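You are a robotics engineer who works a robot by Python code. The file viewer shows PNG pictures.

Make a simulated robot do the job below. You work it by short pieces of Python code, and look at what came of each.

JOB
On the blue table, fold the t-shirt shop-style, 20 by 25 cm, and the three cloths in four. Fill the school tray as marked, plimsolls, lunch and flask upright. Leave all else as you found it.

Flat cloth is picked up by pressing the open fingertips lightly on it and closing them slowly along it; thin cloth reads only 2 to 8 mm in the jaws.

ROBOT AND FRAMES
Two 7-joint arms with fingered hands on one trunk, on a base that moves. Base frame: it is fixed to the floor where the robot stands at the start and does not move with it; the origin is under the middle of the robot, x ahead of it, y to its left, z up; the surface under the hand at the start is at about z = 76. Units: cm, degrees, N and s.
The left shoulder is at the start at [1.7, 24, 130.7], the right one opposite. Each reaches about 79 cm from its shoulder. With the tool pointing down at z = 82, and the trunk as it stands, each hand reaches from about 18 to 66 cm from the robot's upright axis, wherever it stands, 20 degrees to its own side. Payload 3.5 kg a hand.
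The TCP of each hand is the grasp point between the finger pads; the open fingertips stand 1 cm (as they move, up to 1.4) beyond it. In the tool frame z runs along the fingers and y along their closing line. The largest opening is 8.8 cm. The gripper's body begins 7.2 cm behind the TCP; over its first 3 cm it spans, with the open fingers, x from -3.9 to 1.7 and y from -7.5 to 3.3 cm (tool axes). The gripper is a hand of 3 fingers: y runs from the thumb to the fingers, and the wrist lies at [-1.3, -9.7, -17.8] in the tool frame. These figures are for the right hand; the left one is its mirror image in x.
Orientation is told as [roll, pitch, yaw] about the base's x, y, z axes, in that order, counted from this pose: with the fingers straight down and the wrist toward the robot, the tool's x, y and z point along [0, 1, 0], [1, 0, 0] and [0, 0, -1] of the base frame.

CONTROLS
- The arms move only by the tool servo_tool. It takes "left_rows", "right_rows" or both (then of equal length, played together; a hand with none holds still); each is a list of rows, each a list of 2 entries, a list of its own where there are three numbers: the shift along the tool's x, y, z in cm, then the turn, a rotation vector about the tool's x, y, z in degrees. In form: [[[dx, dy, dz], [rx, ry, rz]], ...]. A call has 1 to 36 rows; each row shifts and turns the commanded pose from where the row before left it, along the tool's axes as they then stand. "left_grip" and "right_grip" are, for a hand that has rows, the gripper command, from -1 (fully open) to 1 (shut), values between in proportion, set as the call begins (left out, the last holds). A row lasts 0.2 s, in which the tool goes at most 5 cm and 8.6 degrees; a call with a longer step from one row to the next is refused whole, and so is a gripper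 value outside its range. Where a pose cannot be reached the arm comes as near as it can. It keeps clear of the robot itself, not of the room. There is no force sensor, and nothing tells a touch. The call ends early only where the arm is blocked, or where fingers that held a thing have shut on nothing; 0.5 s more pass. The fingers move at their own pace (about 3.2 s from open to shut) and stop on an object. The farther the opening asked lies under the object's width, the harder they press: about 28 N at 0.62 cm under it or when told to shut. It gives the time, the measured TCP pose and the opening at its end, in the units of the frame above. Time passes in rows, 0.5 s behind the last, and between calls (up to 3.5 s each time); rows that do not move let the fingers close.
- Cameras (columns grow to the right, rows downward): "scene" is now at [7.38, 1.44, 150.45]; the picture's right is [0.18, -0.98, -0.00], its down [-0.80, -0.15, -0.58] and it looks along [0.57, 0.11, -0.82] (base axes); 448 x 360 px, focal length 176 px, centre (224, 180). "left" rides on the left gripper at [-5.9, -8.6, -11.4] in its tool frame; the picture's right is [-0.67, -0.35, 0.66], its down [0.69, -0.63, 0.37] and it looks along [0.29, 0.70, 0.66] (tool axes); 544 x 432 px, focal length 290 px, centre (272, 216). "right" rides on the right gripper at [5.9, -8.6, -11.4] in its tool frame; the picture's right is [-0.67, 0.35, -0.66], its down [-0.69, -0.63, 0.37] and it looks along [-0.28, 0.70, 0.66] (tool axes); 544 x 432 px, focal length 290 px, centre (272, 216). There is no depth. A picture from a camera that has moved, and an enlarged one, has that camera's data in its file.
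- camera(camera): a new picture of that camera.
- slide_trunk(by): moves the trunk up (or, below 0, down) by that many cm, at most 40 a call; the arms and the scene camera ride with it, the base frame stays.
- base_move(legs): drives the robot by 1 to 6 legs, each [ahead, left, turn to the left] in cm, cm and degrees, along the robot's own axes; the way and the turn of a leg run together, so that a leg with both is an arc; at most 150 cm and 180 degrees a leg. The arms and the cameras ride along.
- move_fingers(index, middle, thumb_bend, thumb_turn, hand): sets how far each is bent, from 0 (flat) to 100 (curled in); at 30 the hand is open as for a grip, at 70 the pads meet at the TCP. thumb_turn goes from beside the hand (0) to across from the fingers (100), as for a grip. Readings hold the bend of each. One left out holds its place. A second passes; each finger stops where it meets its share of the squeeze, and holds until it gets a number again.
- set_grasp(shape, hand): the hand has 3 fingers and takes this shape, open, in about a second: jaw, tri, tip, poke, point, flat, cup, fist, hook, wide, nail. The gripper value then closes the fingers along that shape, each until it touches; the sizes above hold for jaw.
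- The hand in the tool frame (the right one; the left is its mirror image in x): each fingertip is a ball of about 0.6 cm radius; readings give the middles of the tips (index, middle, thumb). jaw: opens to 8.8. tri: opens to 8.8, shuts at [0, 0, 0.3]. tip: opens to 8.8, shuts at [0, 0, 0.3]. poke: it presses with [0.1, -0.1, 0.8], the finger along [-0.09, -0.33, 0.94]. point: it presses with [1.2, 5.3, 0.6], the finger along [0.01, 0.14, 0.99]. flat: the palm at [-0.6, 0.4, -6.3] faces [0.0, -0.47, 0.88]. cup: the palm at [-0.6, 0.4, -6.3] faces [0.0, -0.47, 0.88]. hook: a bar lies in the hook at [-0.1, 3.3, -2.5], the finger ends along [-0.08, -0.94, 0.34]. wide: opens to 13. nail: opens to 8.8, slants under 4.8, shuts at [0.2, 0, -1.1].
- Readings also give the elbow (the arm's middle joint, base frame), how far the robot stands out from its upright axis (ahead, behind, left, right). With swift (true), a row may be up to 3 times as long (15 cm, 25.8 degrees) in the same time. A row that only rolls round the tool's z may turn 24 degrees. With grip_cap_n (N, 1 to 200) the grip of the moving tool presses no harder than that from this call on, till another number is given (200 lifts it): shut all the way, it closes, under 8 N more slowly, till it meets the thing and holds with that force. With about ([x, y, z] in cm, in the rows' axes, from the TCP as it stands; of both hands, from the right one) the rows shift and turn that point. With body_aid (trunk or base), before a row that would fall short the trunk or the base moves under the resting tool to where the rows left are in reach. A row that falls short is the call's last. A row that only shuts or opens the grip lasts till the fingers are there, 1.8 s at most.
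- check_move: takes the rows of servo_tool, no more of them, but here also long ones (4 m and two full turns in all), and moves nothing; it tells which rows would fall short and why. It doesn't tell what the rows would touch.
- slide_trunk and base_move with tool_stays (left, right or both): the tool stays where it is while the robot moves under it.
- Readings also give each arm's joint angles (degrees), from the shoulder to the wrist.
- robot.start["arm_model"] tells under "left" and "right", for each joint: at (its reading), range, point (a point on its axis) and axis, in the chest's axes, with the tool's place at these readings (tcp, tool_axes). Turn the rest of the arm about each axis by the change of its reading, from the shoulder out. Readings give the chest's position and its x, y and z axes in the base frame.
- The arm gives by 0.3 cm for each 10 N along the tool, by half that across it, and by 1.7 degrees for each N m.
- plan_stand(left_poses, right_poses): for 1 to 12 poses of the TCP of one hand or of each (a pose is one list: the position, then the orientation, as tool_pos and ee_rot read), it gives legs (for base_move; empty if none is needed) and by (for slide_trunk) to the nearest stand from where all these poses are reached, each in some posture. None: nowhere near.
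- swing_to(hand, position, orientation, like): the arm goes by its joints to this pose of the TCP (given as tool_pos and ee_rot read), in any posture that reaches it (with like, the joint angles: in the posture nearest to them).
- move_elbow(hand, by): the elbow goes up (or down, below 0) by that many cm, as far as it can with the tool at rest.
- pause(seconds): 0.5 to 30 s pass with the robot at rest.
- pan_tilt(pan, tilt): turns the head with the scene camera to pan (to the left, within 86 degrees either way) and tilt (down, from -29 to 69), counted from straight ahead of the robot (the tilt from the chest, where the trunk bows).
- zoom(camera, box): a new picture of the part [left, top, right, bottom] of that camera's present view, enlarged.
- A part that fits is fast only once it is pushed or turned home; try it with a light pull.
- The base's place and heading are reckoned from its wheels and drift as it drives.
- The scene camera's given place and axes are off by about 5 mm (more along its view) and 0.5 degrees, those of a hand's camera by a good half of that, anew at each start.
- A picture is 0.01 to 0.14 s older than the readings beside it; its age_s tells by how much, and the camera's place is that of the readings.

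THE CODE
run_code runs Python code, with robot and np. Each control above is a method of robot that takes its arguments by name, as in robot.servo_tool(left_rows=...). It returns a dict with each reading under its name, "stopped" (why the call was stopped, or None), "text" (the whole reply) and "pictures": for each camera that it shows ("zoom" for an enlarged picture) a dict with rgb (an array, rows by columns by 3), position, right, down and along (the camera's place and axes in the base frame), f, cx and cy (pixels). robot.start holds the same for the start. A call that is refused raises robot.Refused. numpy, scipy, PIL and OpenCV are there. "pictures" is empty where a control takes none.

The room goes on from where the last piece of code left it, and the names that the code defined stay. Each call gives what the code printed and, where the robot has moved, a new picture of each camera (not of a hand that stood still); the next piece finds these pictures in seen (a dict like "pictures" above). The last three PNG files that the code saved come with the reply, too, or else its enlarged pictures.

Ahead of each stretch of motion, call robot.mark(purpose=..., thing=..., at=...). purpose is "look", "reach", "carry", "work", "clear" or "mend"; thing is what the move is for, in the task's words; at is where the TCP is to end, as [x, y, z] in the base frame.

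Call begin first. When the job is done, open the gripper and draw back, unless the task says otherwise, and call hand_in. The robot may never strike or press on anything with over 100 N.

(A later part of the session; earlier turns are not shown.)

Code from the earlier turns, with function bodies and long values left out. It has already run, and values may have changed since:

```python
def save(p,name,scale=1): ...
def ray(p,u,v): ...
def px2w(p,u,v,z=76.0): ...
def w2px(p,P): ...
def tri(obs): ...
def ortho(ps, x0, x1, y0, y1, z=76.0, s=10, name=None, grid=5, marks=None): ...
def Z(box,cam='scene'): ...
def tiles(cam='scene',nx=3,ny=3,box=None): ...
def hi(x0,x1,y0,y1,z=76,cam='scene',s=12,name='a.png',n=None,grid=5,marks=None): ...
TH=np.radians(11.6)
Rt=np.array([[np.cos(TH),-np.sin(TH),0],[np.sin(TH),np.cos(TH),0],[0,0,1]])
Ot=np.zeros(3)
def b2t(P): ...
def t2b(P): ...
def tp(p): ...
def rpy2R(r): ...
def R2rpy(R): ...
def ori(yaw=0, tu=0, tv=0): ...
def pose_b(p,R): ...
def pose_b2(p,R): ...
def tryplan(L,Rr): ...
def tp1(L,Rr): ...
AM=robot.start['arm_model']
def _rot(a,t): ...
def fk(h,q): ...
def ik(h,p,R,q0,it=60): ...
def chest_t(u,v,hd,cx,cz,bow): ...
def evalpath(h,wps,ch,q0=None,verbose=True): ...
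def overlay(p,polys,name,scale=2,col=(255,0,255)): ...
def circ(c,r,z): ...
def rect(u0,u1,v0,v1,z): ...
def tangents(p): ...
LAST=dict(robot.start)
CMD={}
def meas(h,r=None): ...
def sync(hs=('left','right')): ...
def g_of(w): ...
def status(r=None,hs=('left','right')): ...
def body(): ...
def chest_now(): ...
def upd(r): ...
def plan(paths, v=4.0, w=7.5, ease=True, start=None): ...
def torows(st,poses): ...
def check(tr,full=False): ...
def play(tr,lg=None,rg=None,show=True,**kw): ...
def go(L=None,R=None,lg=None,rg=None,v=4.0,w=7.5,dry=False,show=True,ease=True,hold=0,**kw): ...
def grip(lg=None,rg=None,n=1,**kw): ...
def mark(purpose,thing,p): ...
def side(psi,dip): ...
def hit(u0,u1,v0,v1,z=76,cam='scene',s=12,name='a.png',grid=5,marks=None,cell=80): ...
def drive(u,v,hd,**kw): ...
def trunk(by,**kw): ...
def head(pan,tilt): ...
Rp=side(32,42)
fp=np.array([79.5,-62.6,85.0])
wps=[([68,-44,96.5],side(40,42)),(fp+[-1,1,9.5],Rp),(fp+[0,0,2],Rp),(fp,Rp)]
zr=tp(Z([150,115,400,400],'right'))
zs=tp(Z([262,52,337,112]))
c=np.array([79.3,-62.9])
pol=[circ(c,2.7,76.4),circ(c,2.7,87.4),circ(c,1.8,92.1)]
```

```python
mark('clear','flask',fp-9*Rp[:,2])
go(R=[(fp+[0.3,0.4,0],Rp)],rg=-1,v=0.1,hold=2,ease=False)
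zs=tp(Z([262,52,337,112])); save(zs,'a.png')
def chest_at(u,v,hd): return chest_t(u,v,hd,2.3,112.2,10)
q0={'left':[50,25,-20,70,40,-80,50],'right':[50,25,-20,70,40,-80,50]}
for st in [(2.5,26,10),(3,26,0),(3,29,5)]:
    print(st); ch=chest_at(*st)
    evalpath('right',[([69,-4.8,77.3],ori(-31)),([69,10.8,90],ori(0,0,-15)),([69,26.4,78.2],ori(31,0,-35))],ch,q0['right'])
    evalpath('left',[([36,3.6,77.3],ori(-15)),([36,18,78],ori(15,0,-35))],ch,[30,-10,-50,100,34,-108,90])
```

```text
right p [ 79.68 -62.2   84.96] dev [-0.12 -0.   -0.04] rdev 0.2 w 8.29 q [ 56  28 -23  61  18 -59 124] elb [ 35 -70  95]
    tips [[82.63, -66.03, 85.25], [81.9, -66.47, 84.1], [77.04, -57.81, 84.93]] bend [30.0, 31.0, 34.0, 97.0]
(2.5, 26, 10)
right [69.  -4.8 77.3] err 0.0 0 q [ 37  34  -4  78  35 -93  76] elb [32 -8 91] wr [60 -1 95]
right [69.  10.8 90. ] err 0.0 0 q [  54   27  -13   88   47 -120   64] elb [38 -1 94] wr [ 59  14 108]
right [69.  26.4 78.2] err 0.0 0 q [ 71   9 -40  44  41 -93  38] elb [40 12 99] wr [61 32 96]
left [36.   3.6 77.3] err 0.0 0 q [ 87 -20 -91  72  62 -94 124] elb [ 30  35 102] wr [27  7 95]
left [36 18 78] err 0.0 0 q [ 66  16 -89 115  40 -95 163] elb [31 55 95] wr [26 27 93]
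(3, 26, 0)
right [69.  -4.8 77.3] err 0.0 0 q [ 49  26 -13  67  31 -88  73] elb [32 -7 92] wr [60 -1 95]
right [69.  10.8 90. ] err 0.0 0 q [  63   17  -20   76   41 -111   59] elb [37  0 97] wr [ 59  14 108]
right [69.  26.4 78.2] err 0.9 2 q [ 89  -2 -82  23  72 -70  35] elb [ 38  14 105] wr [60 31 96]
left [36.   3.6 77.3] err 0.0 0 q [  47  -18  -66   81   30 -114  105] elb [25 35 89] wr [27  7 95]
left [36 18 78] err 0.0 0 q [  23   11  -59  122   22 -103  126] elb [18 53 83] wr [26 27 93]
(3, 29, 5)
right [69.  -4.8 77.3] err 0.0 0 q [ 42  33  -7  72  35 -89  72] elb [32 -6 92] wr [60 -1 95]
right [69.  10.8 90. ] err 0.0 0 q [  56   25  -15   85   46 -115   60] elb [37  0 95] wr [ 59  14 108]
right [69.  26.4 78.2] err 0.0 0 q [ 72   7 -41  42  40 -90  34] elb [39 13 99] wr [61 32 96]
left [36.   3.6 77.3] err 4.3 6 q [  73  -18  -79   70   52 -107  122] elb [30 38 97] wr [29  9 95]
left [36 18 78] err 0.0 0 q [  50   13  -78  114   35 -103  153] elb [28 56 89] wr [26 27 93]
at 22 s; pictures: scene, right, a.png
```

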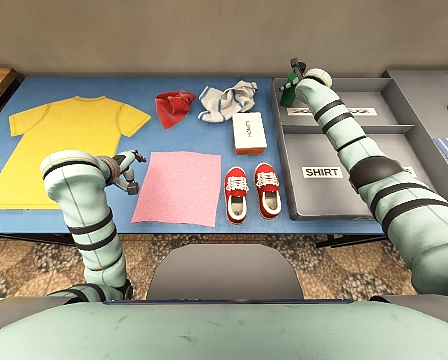

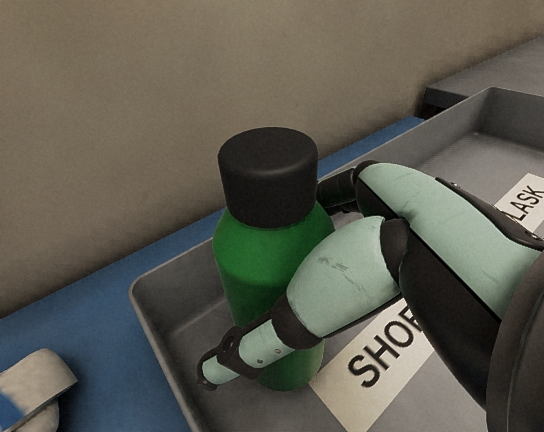

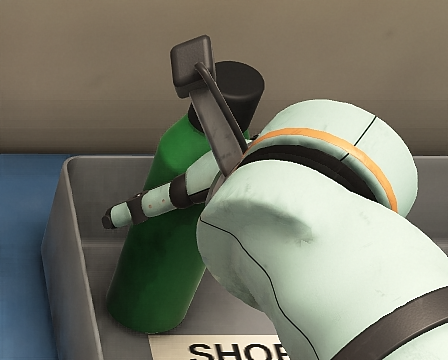

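```python
def margin(h,wps,ch,q0):
    c,Rc=ch;q=np.array(q0,float);worst=1e9;rg=np.array(AM[h]['range']);out=[]
    for p,R in wps:
        q,e,er,pts=ik(h,Rc.T@(np.array(p)-c),Rc.T@R,q,it=35)
        m=min(np.min(q-rg[:,0]),np.min(rg[:,1]-q)); m=min(m,(q[3]-20)/2)
        if e>0.2: m=-e
        out.append(round(m,1))
    return out
import itertools
far=[([69,-4.8,77.3],ori(-31)),([69,26.4,78.2],ori(31,0,-30))]
res=[]
for v,hd in itertools.product([14,17,20.8,24,27],[-10,0,10,20]):
    ch=chest_at(3,v,hd)
    a=margin('right',far,ch,[50,25,-20,70,40,-80,50])
    b=margin('left',[([36,3.6,77.3],ori(-15)),([36,18,78],ori(15,0,-30))],ch,[50,-10,-60,90,34,-108,100])
    c=margin('left',[([36,3.6,77.3],ori(-45)),([36,18,78],ori(-30,0,-30))],ch,[50,-10,-60,90,34,-108,100])
    print(v,hd,a,b,c)
```

```text
14 -10 [np.float64(11.3), np.float64(-8.5)] [np.float64(27.3), np.float64(2.1)] [np.float64(22.5), np.float64(6.4)]
14 0 [np.float64(22.0), np.float64(-4.9)] [np.float64(24.2), np.float64(7.4)] [np.float64(30.1), np.float64(10.9)]
14 10 [np.float64(29.4), np.float64(-1.6)] [np.float64(18.8), np.float64(14.1)] [np.float64(29.8), np.float64(17.4)]
14 20 [np.float64(35.1), np.float64(8.0)] [np.float64(13.0), np.float64(21.1)] [np.float64(22.3), np.float64(24.7)]
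17 -10 [np.float64(12.7), np.float64(-6.3)] [np.float64(24.4), np.float64(4.3)] [np.float64(27.9), np.float64(6.6)]
17 0 [np.float64(22.9), np.float64(-3.2)] [np.float64(19.4), np.float64(10.6)] [np.float64(31.8), np.float64(12.5)]
17 10 [np.float64(30.0), np.float64(-0.6)] [np.float64(13.8), np.float64(17.2)] [np.float64(24.6), np.float64(19.1)]
17 20 [np.float64(35.4), np.float64(14.3)] [np.float64(7.9), np.float64(24.1)] [np.float64(16.9), np.float64(26.4)]
20.8 -10 [np.float64(13.8), np.float64(-4.9)] [np.float64(18.9), np.float64(9.0)] [np.float64(32.6), np.float64(9.2)]
20.8 0 [np.float64(23.4), np.float64(-1.8)] [np.float64(13.5), np.float64(15.4)] [np.float64(25.4), np.float64(15.4)]
20.8 10 [np.float64(30.2), np.float64(6.8)] [np.float64(7.5), np.float64(22.0)] [np.float64(17.9), np.float64(22.2)]
20.8 20 [np.float64(35.3), np.float64(19.7)] [np.float64(2.2), np.float64(28.6)] [np.float64(10.0), np.float64(29.5)]
24 -10 [np.float64(14.0), np.float64(-3.8)] [np.float64(14.4), np.float64(13.6)] [np.float64(27.5), np.float64(12.3)]
24 0 [np.float64(23.5), np.float64(-1.0)] [np.float64(8.5), np.float64(20.1)] [np.float64(20.1), np.float64(18.6)]
24 10 [np.float64(30.1), np.float64(13.0)] [np.float64(2.1), np.float64(26.6)] [np.float64(12.2), np.float64(25.5)]
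24 20 [np.float64(34.9), np.float64(23.3)] [np.float64(-6.0), np.float64(15.6)] [np.float64(3.9), np.float64(32.7)]
27 -10 [np.float64(13.7), np.float64(-2.5)] [np.float64(10.1), np.float64(18.4)] [np.float64(22.9), np.float64(15.7)]
27 0 [np.float64(23.1), np.float64(-1.6)] [np.float64(3.7), np.float64(24.9)] [np.float64(15.1), np.float64(22.3)]
27 10 [np.float64(29.6), np.float64(17.1)] [np.float64(-4.6), np.float64(24.3)] [np.float64(6.6), np.float64(29.2)]
27 20 [np.float64(34.2), np.float64(26.0)] [np.float64(-5.2), np.float64(23.6)] [np.float64(-3.6), np.float64(36.3)]
at 22 s; pictures: none, as the robot has not moved
```

```python
p0=CMD['right'][0]
wps=[(p0-8*Rp[:,2],Rp),([62,-68,94],ori(-35))]
evalpath('right',wps,chest_now(),LAST['right_joint angles'])
go(R=wps,v=[3,4],rg=-1)
zs=tp(Z([262,52,337,112])); save(zs,'b.png')
mark('reach','t-shirt',[69,-4.8,77.3])
drive(3,19.5,13)
status()
V3=hit(20,100,-30,62,s=10)
```

```text
right [ 74.8 -65.4  90.4] err 0.0 0 q [ 47  35 -16  83  28 -74 123] elb [ 32 -74  94] wr [ 58 -65 101]
right [ 62 -68  94] err 0.0 0 q [  52   45  -18  100   74 -134  111] elb [ 32 -78  99] wr [ 53 -63 112]
right p [ 61.84 -68.01  93.86] dev [-0.16 -0.01 -0.14] rdev 0.2 w 8.29 q [  52   46  -19  101   75 -134  111] elb [ 32 -78  99]
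    tips [[66.31, -70.45, 93.63], [65.28, -71.48, 93.57], [57.64, -65.07, 93.77]] bend [30.0, 31.0, 34.0, 97.0]
base(t) [ 2.5 19.1] hd 13.2 chest [  4.8  20.1 112.2] bow 10.0 trunk [-20.1, 25.4] out [64.0, 25.0, 31.0, 49.0] head [-0.1, 54.9] t 29.3
left p [33.88 51.89 84.24] dev [0. 0. 0.] rdev 0.0 w 8.78 q [   8    4    5  144   54 -133   51] elb [ 4 47 82]
    tips [[38.75, 52.54, 84.0], [38.56, 53.87, 83.86], [28.93, 50.81, 84.22]] bend [30.0, 30.0, 30.0, 97.0]
right p [66.42  2.56 93.89] dev [0. 0. 0.] rdev 0.0 w 8.29 q [  52   46  -19  101   75 -134  111] elb [ 40 -14  99]
    tips [[71.31, 1.14, 93.66], [70.53, -0.08, 93.6], [61.69, 4.52, 93.8]] bend [30.0, 31.0, 34.0, 97.0]
at 29 s; pictures: scene, right, left, b.png, a.png
```

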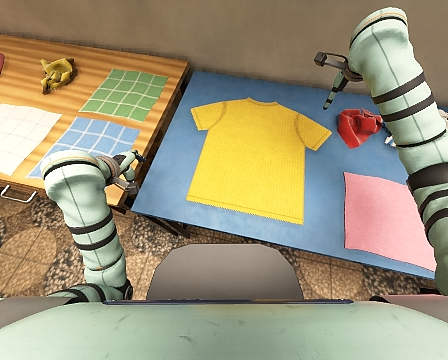

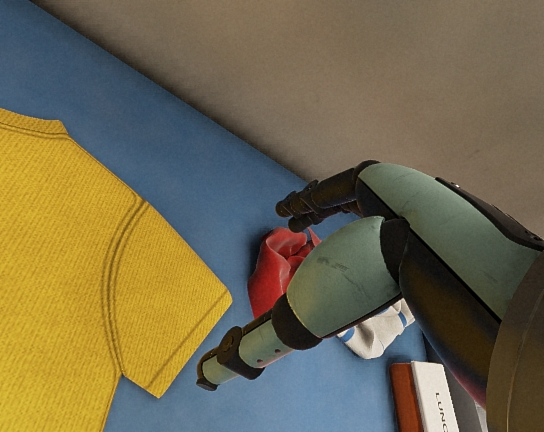

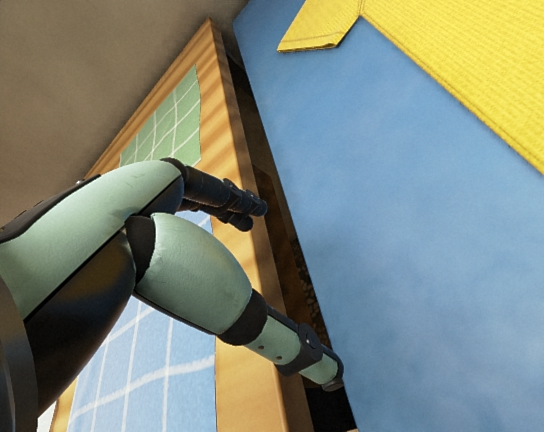

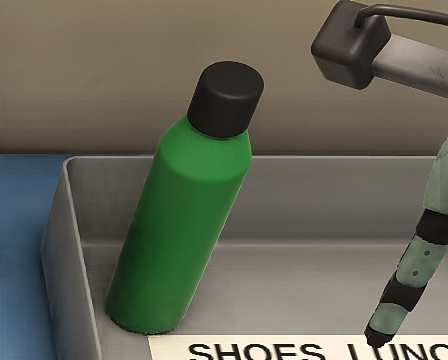

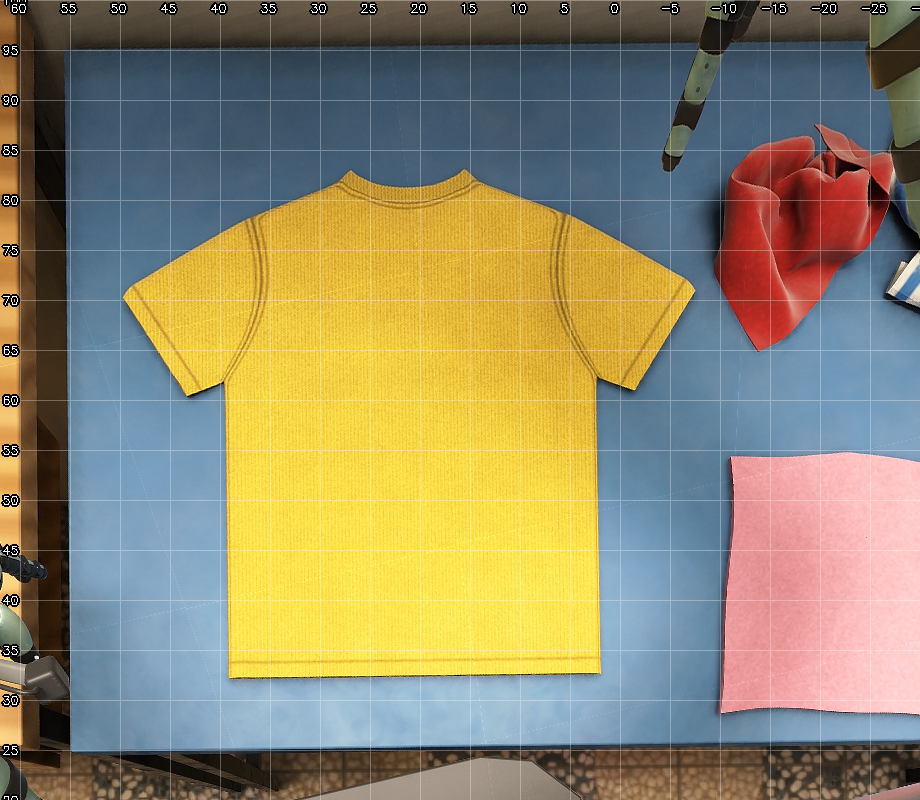

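```python
def refit(cur,des):
    global TH,Rt,Ot
    A=np.array(cur,float)[:,:2];B=np.array(des,float)[:,:2]
    Ab=np.array([t2b([*a,0])[:2] for a in A]); ca,cb=Ab.mean(0),B.mean(0)
    H=(B-cb).T@(Ab-ca); th=np.arctan2(H[0,1]-H[1,0],H[0,0]+H[1,1])
    old={h:(t2b(CMD[h][0]),Rt@CMD[h][1]) for h in CMD}
    TH=th; Rt=np.array([[np.cos(TH),-np.sin(TH),0],[np.sin(TH),np.cos(TH),0],[0,0,1]]); Ot=np.r_[ca-Rt[:2,:2]@cb,0]
    for h in old: CMD[h]=(b2t(old[h][0]),Rt.T@old[h][1])
    print('TH %.2f'%np.degrees(TH),'O',np.round(Ot,2),'res',np.round([b2t([*a,0])[:2] for a in Ab]-B,2).tolist())
refit([(32.75,2.05),(32.2,39.1),(83.05,15.5),(83.0,27.0)],[(32.75,2.3),(32.75,39.3),(83.3,15.05),(83.3,26.55)])
hit(55,88,-14,22,z=76.2,cam='right',s=25,name='a.png',grid=2)
save(Z([260,0,400,80],'left'),'b.png',2)
hit(28,40,-2,44,z=76.2,s=22,name='c.png',grid=2);
```

```text
TH 12.37 O [ 0.14 -0.65  0.  ] res [[0.02, -0.02], [-0.03, 0.03], [-0.05, -0.0], [0.05, -0.0]]
at 29 s; pictures: a.png, b.png, c.png
```

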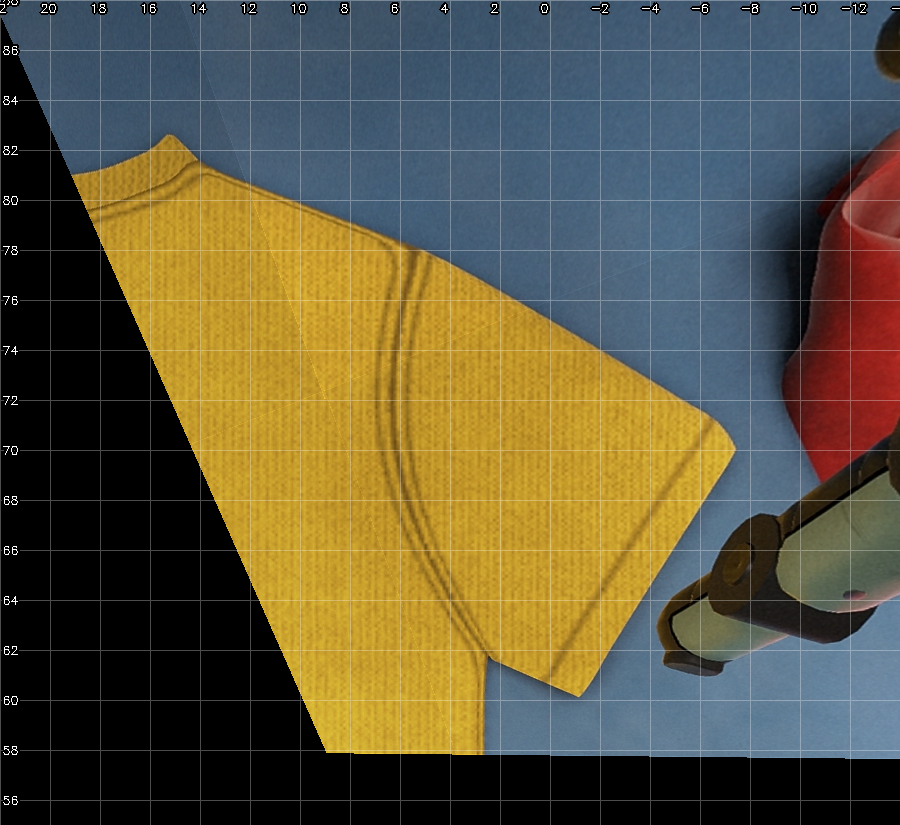

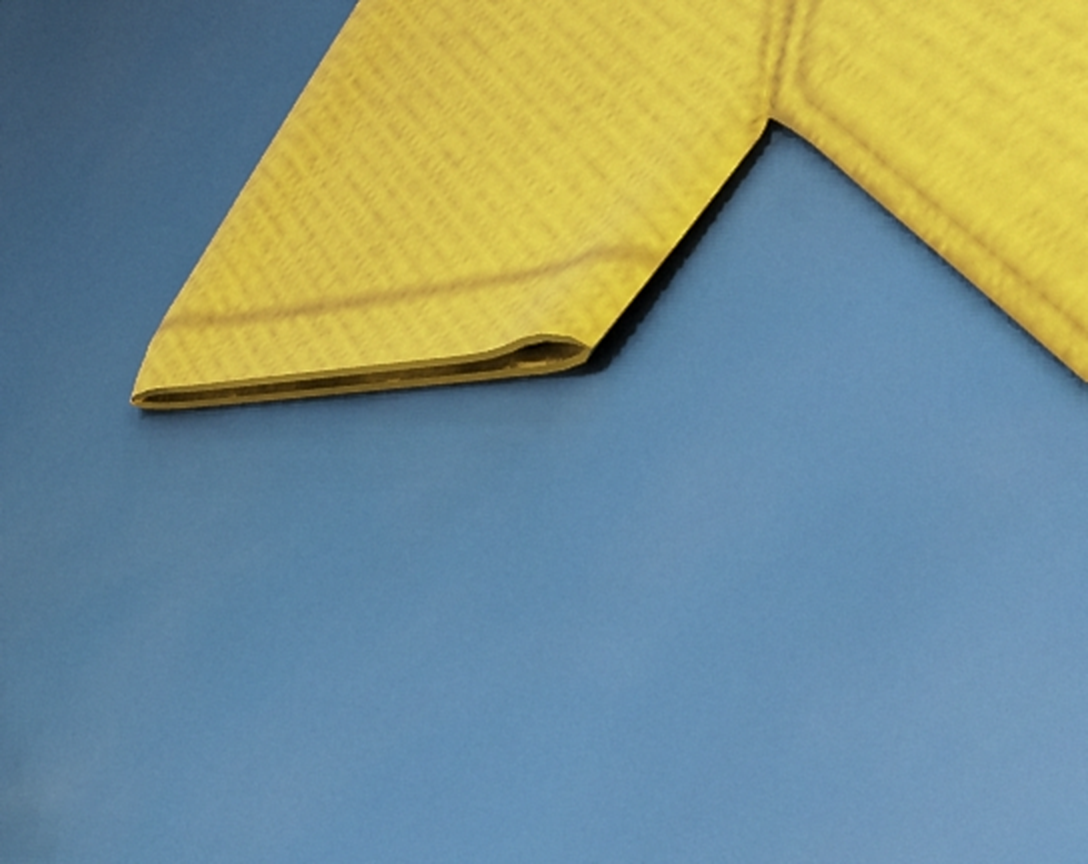

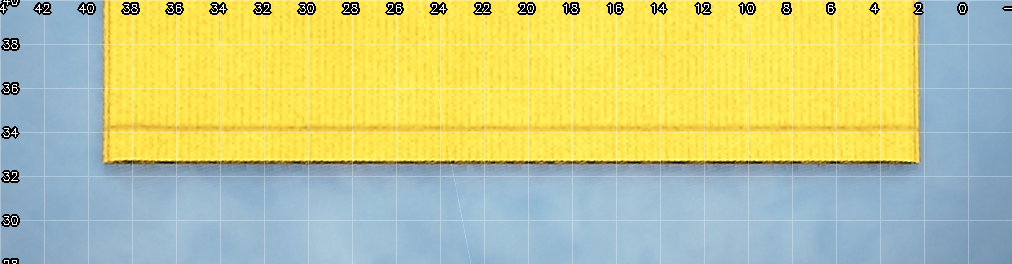

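```python
sync()
gR=np.array([68.8,-4.55,0]); RR=ori(-32)
gL=np.array([35.9,4.0,0]); RL=ori(-10)
mark('reach','t-shirt',gR+[0,0,80])
Lw=[([38,28,85],ori(-10)),(gL+[0,0,80],RL)]
Rw=[([68,-2,87],ori(-28)),(gR+[0,0,80],RR)]
tr=go(L=Lw,R=Rw,dry=True)
play(tr,lg=g_of(3.8),rg=g_of(3.8));
hit(56,80,-12,12,z=76.4,cam='right',s=30,name='a.png',grid=2)
hit(26,48,-6,16,z=76.4,cam='left',s=30,name='b.png',grid=2);
```

```text
14 rows: every row is in reach
left fingertips at the last pose, as now bent (base frame): [[39.2, 10.6, 80.0], [39.2, 12.0, 79.9], [29.3, 10.7, 80.1]]
right fingertips at the last pose, as now bent (base frame): [[73.3, 8.4, 79.8], [72.7, 7.1, 79.7], [63.6, 11.3, 79.9]]
left p [35.88  3.89 80.18] dev [-0.02 -0.11  0.18] rdev 0.1 w 3.78 q [  72  -12  -81   90   59 -118  127] elb [29 35 97]
    tips [[38.17, 2.97, 79.86], [38.43, 4.45, 79.82], [33.42, 4.36, 80.05]] bend [53.0, 54.0, 51.0, 100.0]
right p [68.81 -4.66 79.91] dev [ 0.01 -0.11 -0.09] rdev 0.3 w 3.83 q [  41   47  -23   87   52 -103  101] elb [ 36 -16  95]
    tips [[71.18, -5.61, 79.57], [70.45, -6.75, 79.6], [66.68, -3.31, 79.73]] bend [53.0, 53.0, 51.0, 100.0]
at 33 s; pictures: scene, right, left, a.png, b.png
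```

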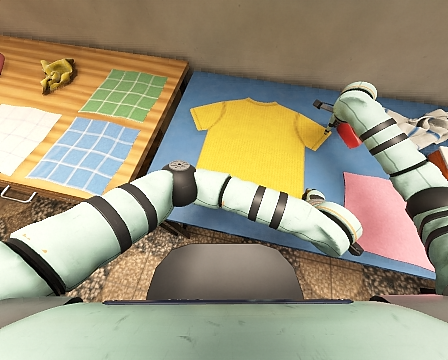

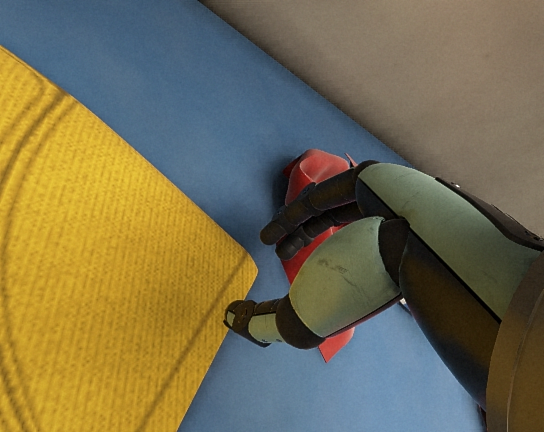

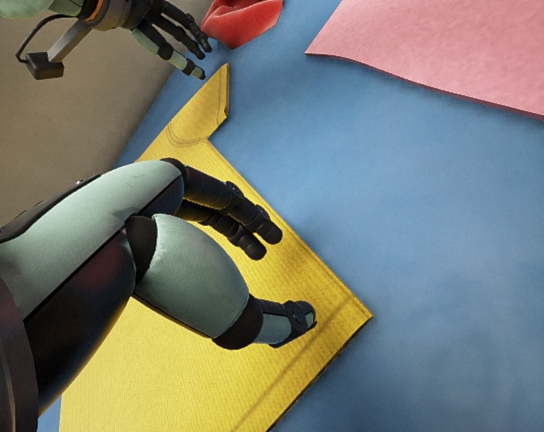

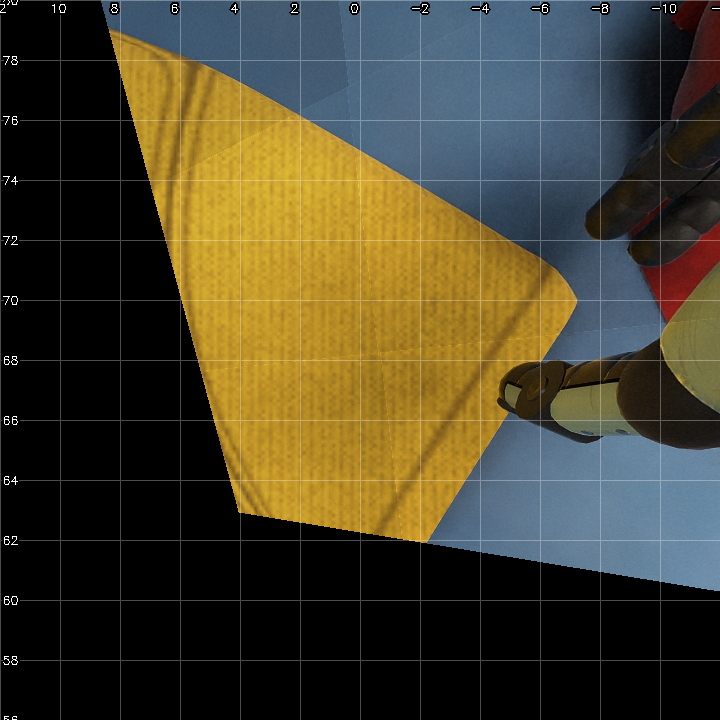

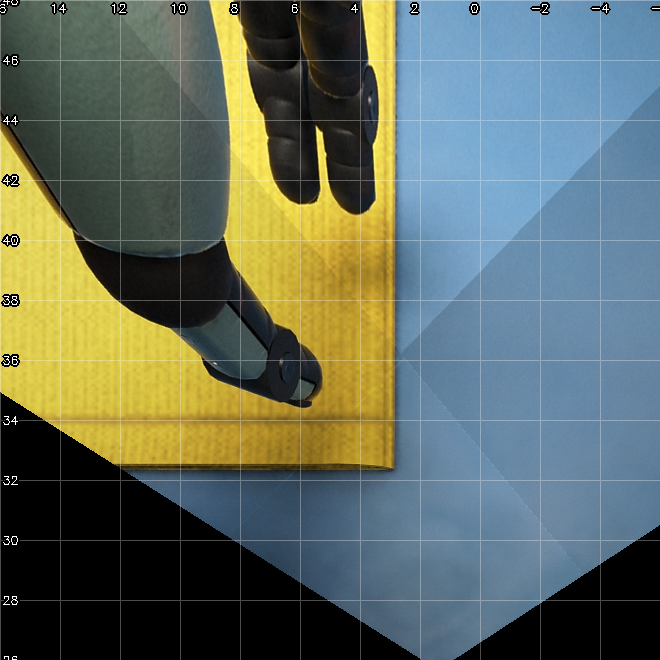

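```python
sync()
gR=np.array([68.6,-4.1,0]); gL=np.array([35.6,4.3,0])
go(L=[(gL+[0,0,78.0],RL),(gL+[0,0,77.0],RL)],R=[(gR+[0,0,78.0],RR),(gR+[0,0,77.0],RR)],v=[2,0.7]);
save(Z([170,190,370,370],'right'),'a.png',1.5);save(Z([180,190,400,380],'left'),'b.png',1.5)
```

```text
left p [35.52  4.31 77.14] dev [-0.08  0.01  0.14] rdev 0.1 w 3.73 q [  77  -12  -89   88   60 -109  131] elb [30 36 98]
    tips [[37.91, 3.34, 76.87], [38.21, 4.76, 76.91], [33.06, 4.77, 77.01]] bend [53.0, 53.0, 53.0, 100.0]
right p [68.61 -4.09 77.13] dev [0.01 0.01 0.13] rdev 0.4 w 3.86 q [ 40  45 -26  84  48 -99 101] elb [ 35 -15  94]
    tips [[70.98, -5.07, 76.8], [70.24, -6.2, 76.84], [66.5, -2.72, 76.94]] bend [53.0, 53.0, 51.0, 100.0]
at 34 s; pictures: scene, right, left, a.png, b.png
```

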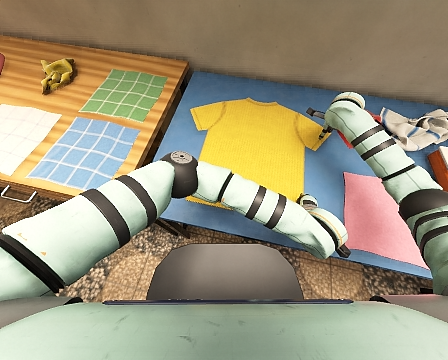

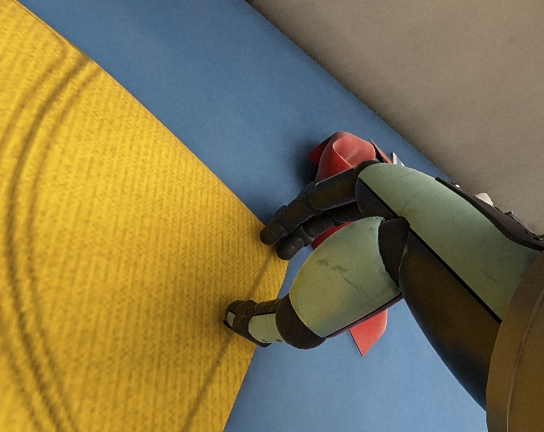

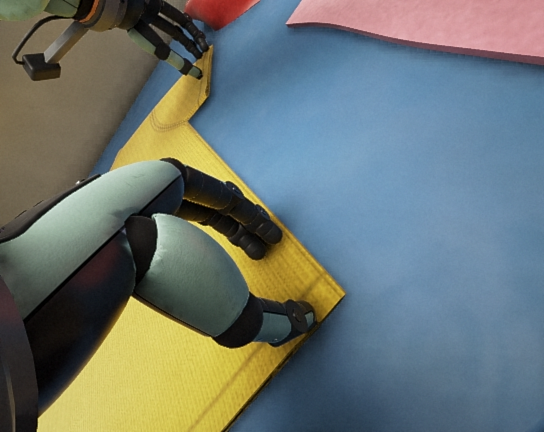

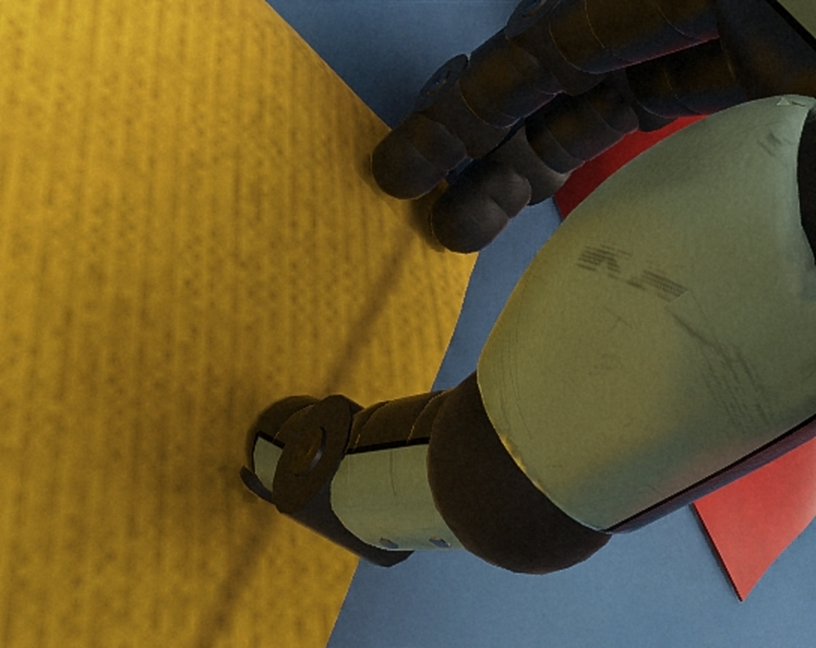

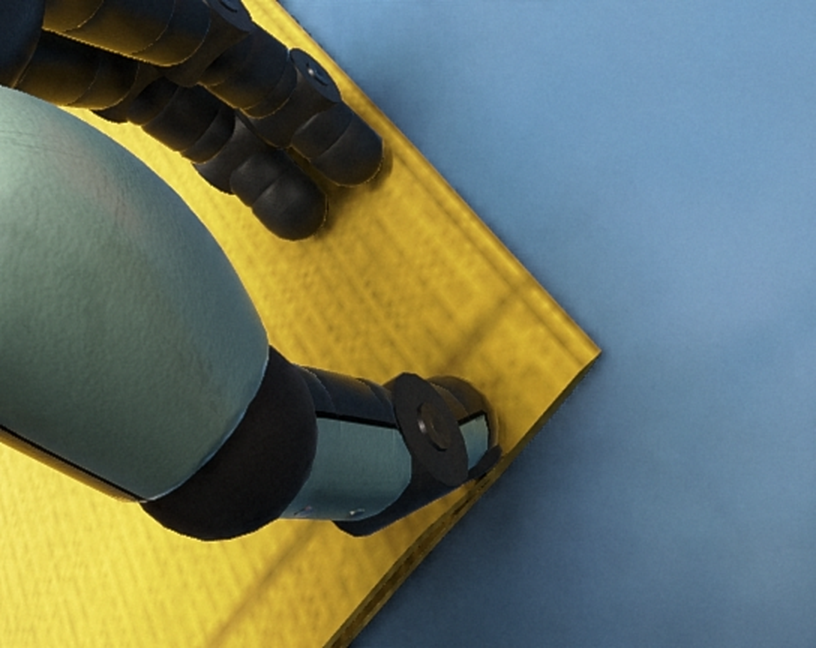

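```python
def pinch(shL=None,shR=None,dz=-0.15,n=6,extra=2,**kw):
    tr={}
    for h,sh in (('left',shL),('right',shR)):
        if sh is None: continue
        p,R=CMD[h]; y=R[:,1].copy(); y[2]=0; y/=np.linalg.norm(y)
        tr[h]=[(p+y*sh*min(1,(i+1)/n)+np.array([0,0,dz])*min(1,(i+1)/2),R) for i in range(n+extra)]
    return play(tr,lg=1 if shL is not None else None,rg=1 if shR is not None else None,**kw)
mark('work','t-shirt',[67.3,25,78])
pinch(1.4,-1.4,grip_cap_n=200)
save(Z([170,190,370,370],'right'),'a.png',1.5);save(Z([180,190,400,380],'left'),'b.png',1.5)
```

```text
left p [36.87  4.14 77.08] dev [-0.11  0.08  0.23] rdev 0.2 w 0.27 q [  78  -12  -88   85   59 -106  128] elb [31 35 99]
    tips [[36.55, 3.67, 76.87], [36.92, 5.06, 76.83], [35.47, 4.34, 76.83]] bend [72.0, 72.0, 62.0, 100.0]
right p [67.5  -3.37 77.19] dev [ 0.09 -0.01  0.34] rdev 0.4 w 0.0 q [  39   44  -26   87   48 -102  103] elb [ 35 -16  94]
    tips [[68.02, -3.1, 76.74], [67.26, -4.28, 76.81], [66.59, -2.76, 76.97]] bend [70.0, 71.0, 68.0, 100.0]
at 37 s; pictures: scene, right, left, a.png, b.png
```

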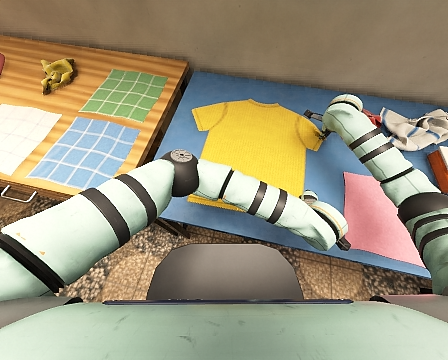

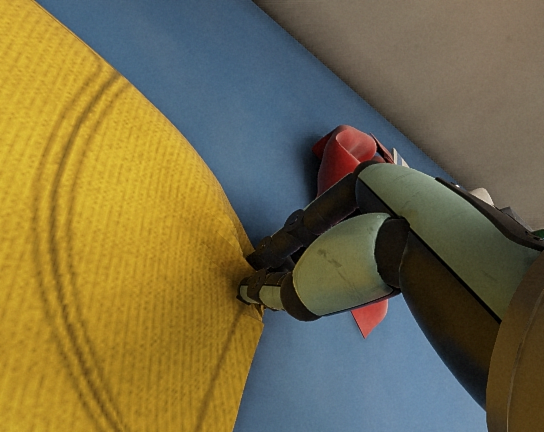

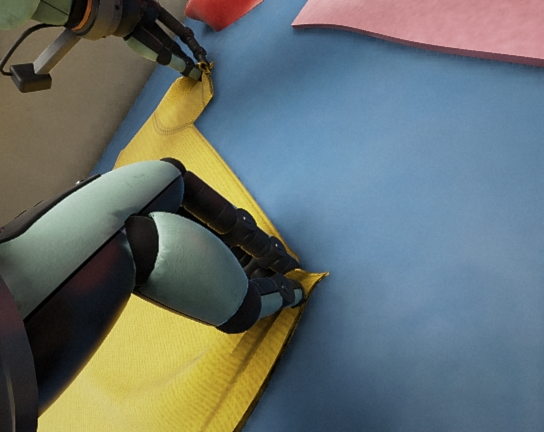

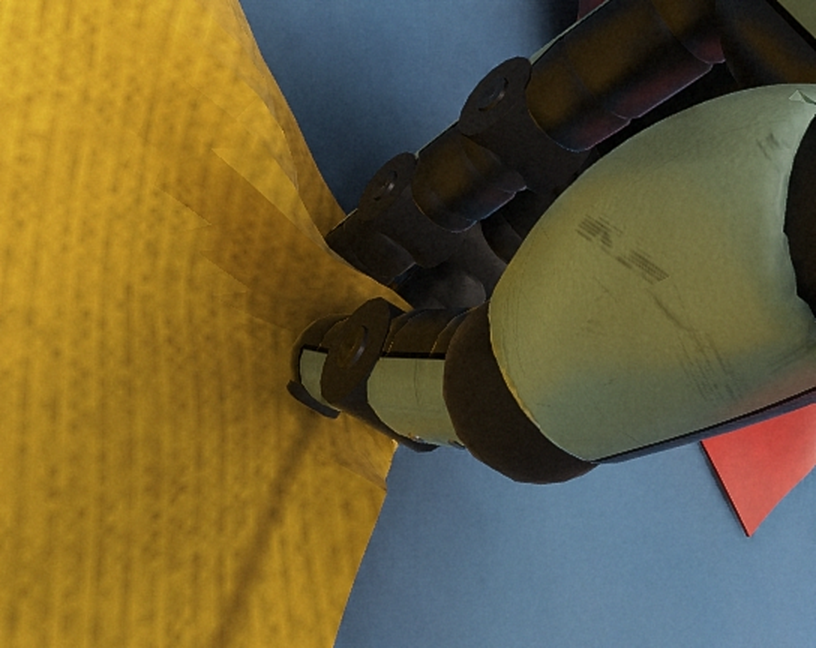

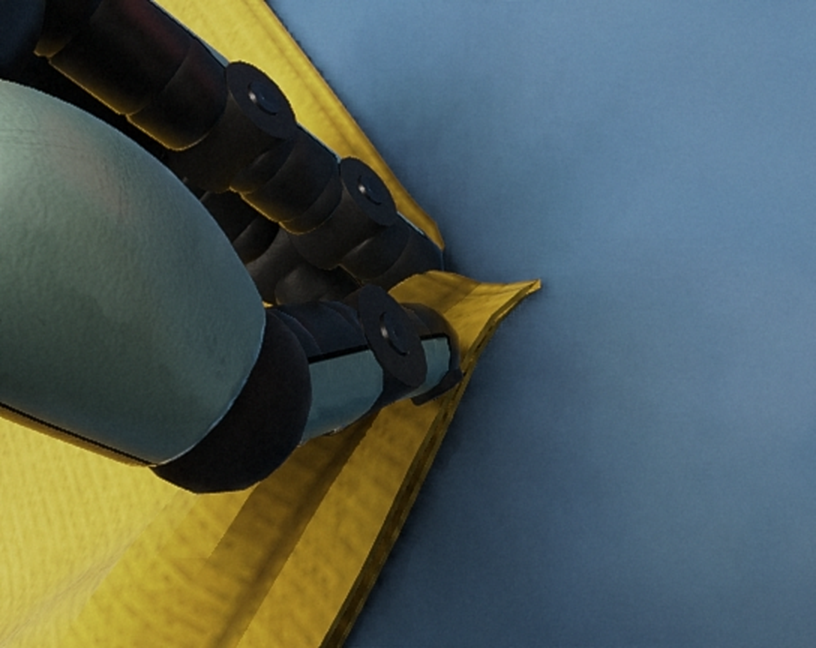

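```python
def arcpts(p0,p1,k,phis,R0f):
    p0=np.array(p0,float);p1=np.array(p1,float);Rr=np.linalg.norm((p1-p0)[:2])/2;out=[]
    for ph in phis:
        a=np.radians(ph);f=(1-np.cos(a))/2
        out.append((p0+(p1-p0)*f+np.array([0,0,k*Rr*np.sin(a)]),R0f(ph/180)))
    return out
pL0=CMD['left'][0].copy();pR0=CMD['right'][0].copy()
pL1=np.array([36.8,17.6,78.2]);pR1=np.array([67.5,25.2,78.3])
fL=lambda f: ori(-10+12*f,0,-35*f); fR=lambda f: ori(-32+57*f,0,-35*f)
ph=[20,40,60,80,100,120,140,160,180]
LW=arcpts(pL0,pL1,0.92,ph,fL);RW=arcpts(pR0,pR1,0.88,ph,fR)
go(L=LW,R=RW,v=2.5,dry=True)
go(L=LW[:3],R=RW[:3],v=2.5)
save(Z([170,70,370,240]),'a.png',2)
```

```text
18 rows: every row is in reach
left fingertips at the last pose, as now bent (base frame): [[32.3, 23.9, 78.3], [31.9, 25.0, 77.5], [31.0, 24.1, 78.0]]
right fingertips at the last pose, as now bent (base frame): [[60.6, 38.7, 77.7], [61.5, 37.8, 78.4], [60.0, 37.8, 78.3]]
left p [36.81  7.47 82.58] dev [-0.12  0.03 -0.  ] rdev 0.2 w 0.0 q [  78    1  -84  105   60 -109  139] elb [ 33  41 100]
    tips [[36.72, 6.9, 82.44], [36.79, 8.32, 82.23], [35.59, 7.52, 82.33]] bend [71.0, 72.0, 64.0, 100.0]
right p [67.51  3.8  88.1 ] dev [0.07 0.01 0.01] rdev 0.3 w 0.0 q [  51   42  -27   96   60 -123   95] elb [ 39 -12  97]
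    tips [[67.68, 4.22, 87.76], [67.38, 2.81, 87.88], [66.68, 3.96, 87.76]] bend [70.0, 71.0, 69.0, 100.0]
at 39 s; pictures: scene, right, left, a.png
```

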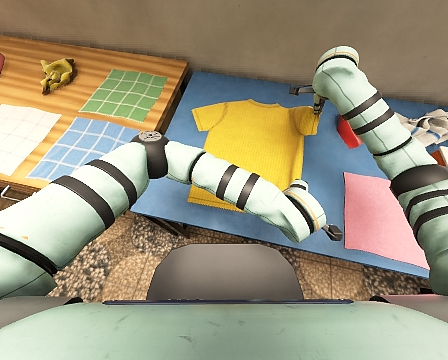

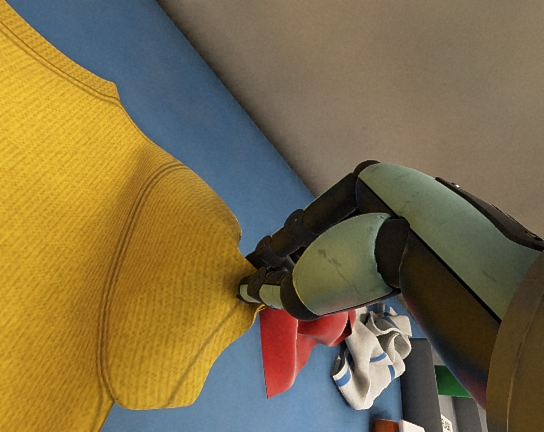

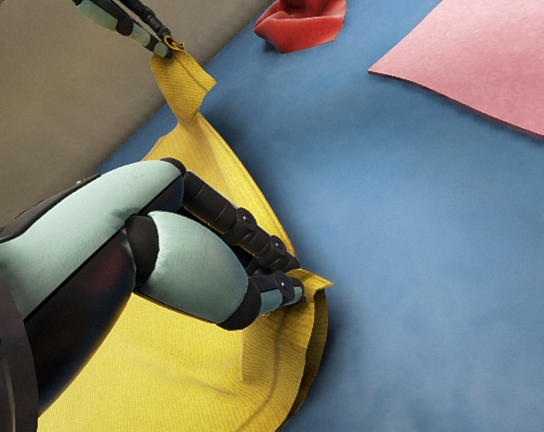

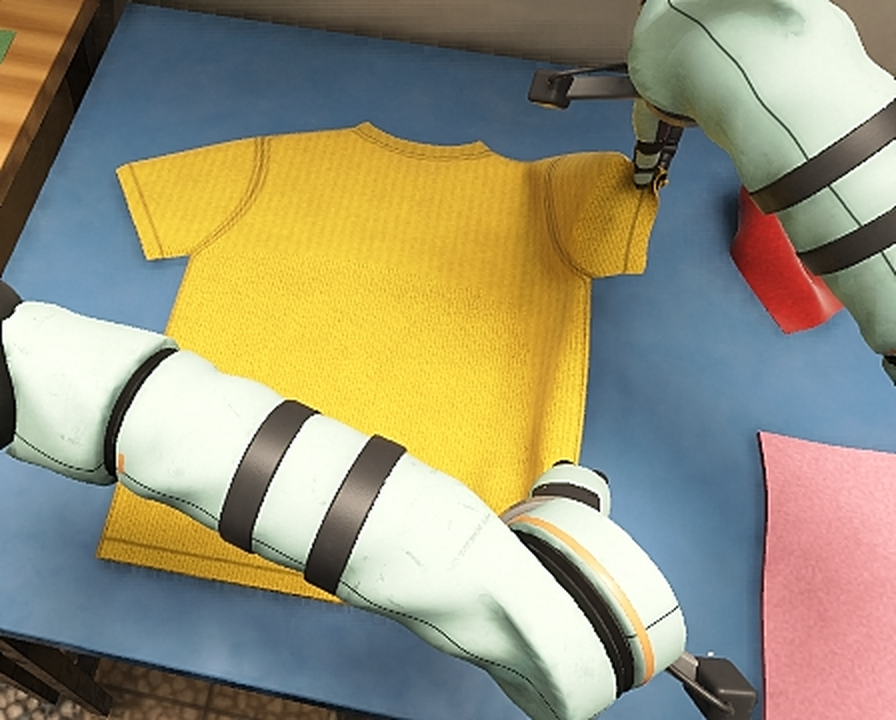

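```python
go(L=LW[3:],R=RW[3:],v=2.5)
hit(25,90,-5,55,z=76.5,s=13);
```

```text
left p [36.77 17.62 78.14] dev [-0.03  0.02 -0.06] rdev 0.3 w 0.0 q [ 62  28 -88 122  27 -78 142] elb [27 57 95]
    tips [[36.75, 17.04, 78.24], [36.62, 18.26, 77.49], [35.55, 17.44, 77.99]] bend [71.0, 72.0, 65.0, 100.0]
right p [67.65 25.28 78.21] dev [ 0.15  0.08 -0.09] rdev 0.6 w 0.0 q [ 75  10 -55  44  50 -96  56] elb [ 42   9 100]
    tips [[67.6, 25.56, 77.64], [68.12, 24.39, 78.34], [66.67, 24.82, 78.08]] bend [70.0, 71.0, 69.0, 100.0]
at 43 s; pictures: scene, right, left, a.png
```

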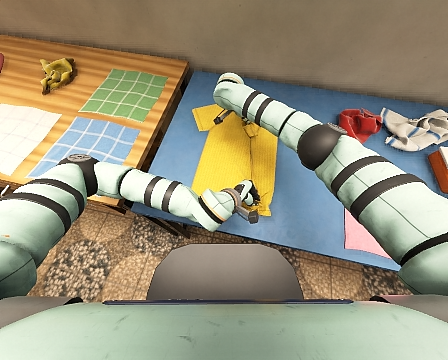

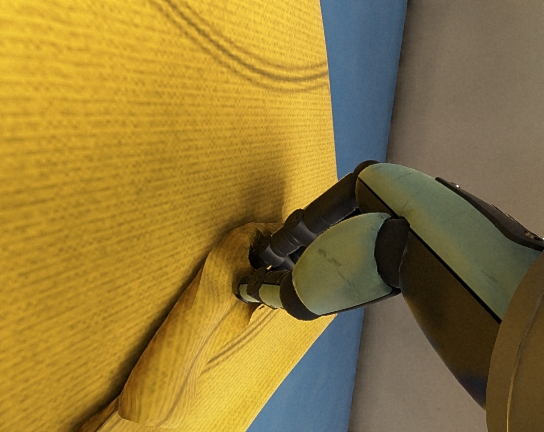

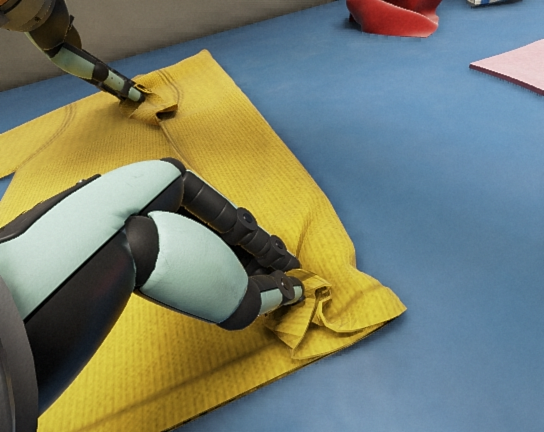

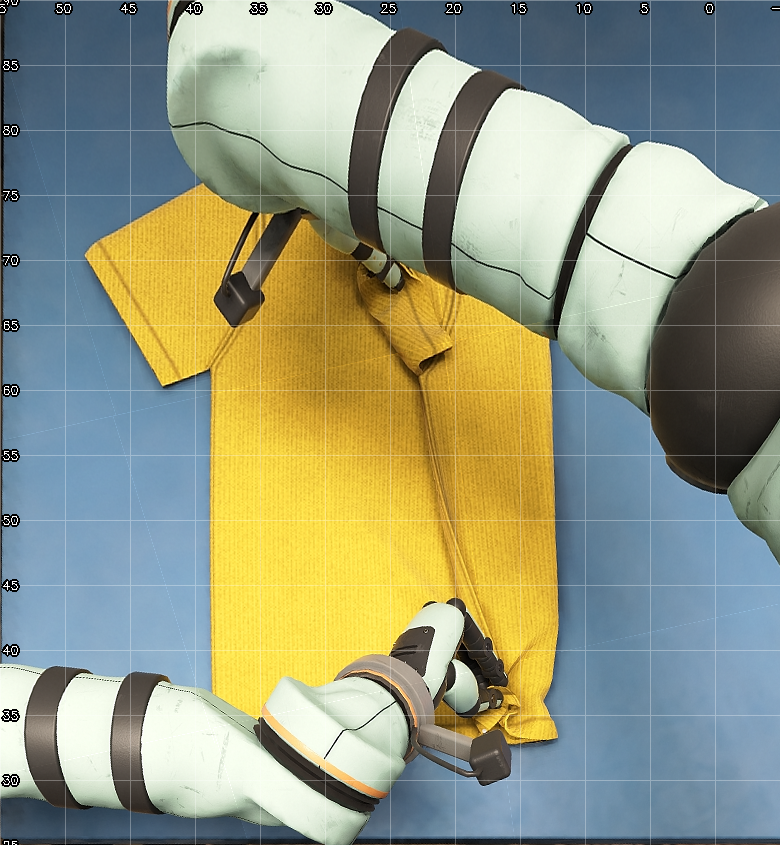

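```python
LW2=[([36.5,16.8,79.0],ori(2,0,-62))]
RW2=[([67.5,23.6,79.3],ori(28,0,-56))]
go(L=LW2,R=RW2,v=2,w=6,dry=True)
for h,W in(('left',LW2),('right',RW2)):
    p,R=W[0]; s=1 if h=='right' else -1
    print(h,'cam',np.round(np.array(p)+R@[5.9*s,-8.6,-11.4],1),'body',np.round(np.array(p)+R@[-3.9*s,0,-7.2],1),'wrist',np.round(np.array(p)+R@[-1.3*s,-9.7,-17.8],1))
```

```text
6 rows: right hand would fall short: row 5 (row 5: the arm is stretched; short by 0.2 cm and 3.0 degrees; the last pose is in reach with the trunk moved by -10.0 cm; with body_aid the robot looks for a place from which the rows are in reach)
left fingertips at the last pose, as now bent (base frame): [[32.2, 23.2, 79.2], [31.8, 23.8, 78.1], [31.0, 23.1, 79.0]]
right fingertips at the last pose, as now bent (base frame): [[61.1, 37.0, 78.7], [61.8, 36.3, 79.7], [60.4, 36.3, 79.4]]
left cam [28.1 24.  89.8] body [36.4 25.  78.9] wrist [26.8 33.  86.5]
right cam [57.1 33.7 84.7] body [69.3 27.6 86.2] wrist [59.5 35.2 94. ]
at 43 s; pictures: scene
```

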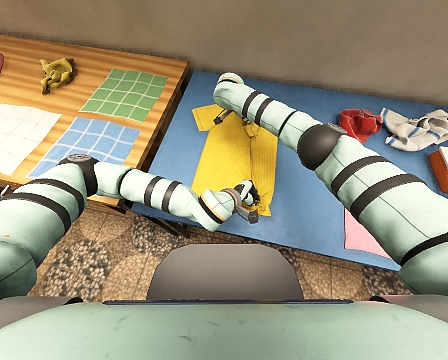

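```python
LW2=[([36.5,16.8,79.0],ori(2,0,-60))]
RW2=[([67.5,23.6,79.3],ori(28,8,-50))]
go(L=LW2,R=RW2,v=2,w=6)
save(Z([140,170,400,400],'right'),'a.png',1.5);save(Z([200,200,440,400],'left'),'b.png',1.5)
```

```text
left p [36.35 16.96 78.9 ] dev [-0.15  0.16 -0.1 ] rdev 0.2 w 0.0 q [ 48  34 -83 118  -4 -45 148] elb [21 61 92]
    tips [[36.34, 16.47, 79.24], [36.2, 17.26, 78.04], [35.13, 16.72, 78.85]] bend [71.0, 72.0, 65.0, 100.0]
right p [67.65 23.68 79.26] dev [ 0.15  0.08 -0.04] rdev 0.2 w 0.0 q [  76    7  -61   43   45 -103   54] elb [ 41  10 100]
    tips [[67.63, 23.79, 78.63], [68.17, 22.89, 79.66], [66.72, 23.11, 79.19]] bend [70.0, 71.0, 69.0, 100.0]
at 45 s; pictures: scene, right, left, a.png, b.png
```

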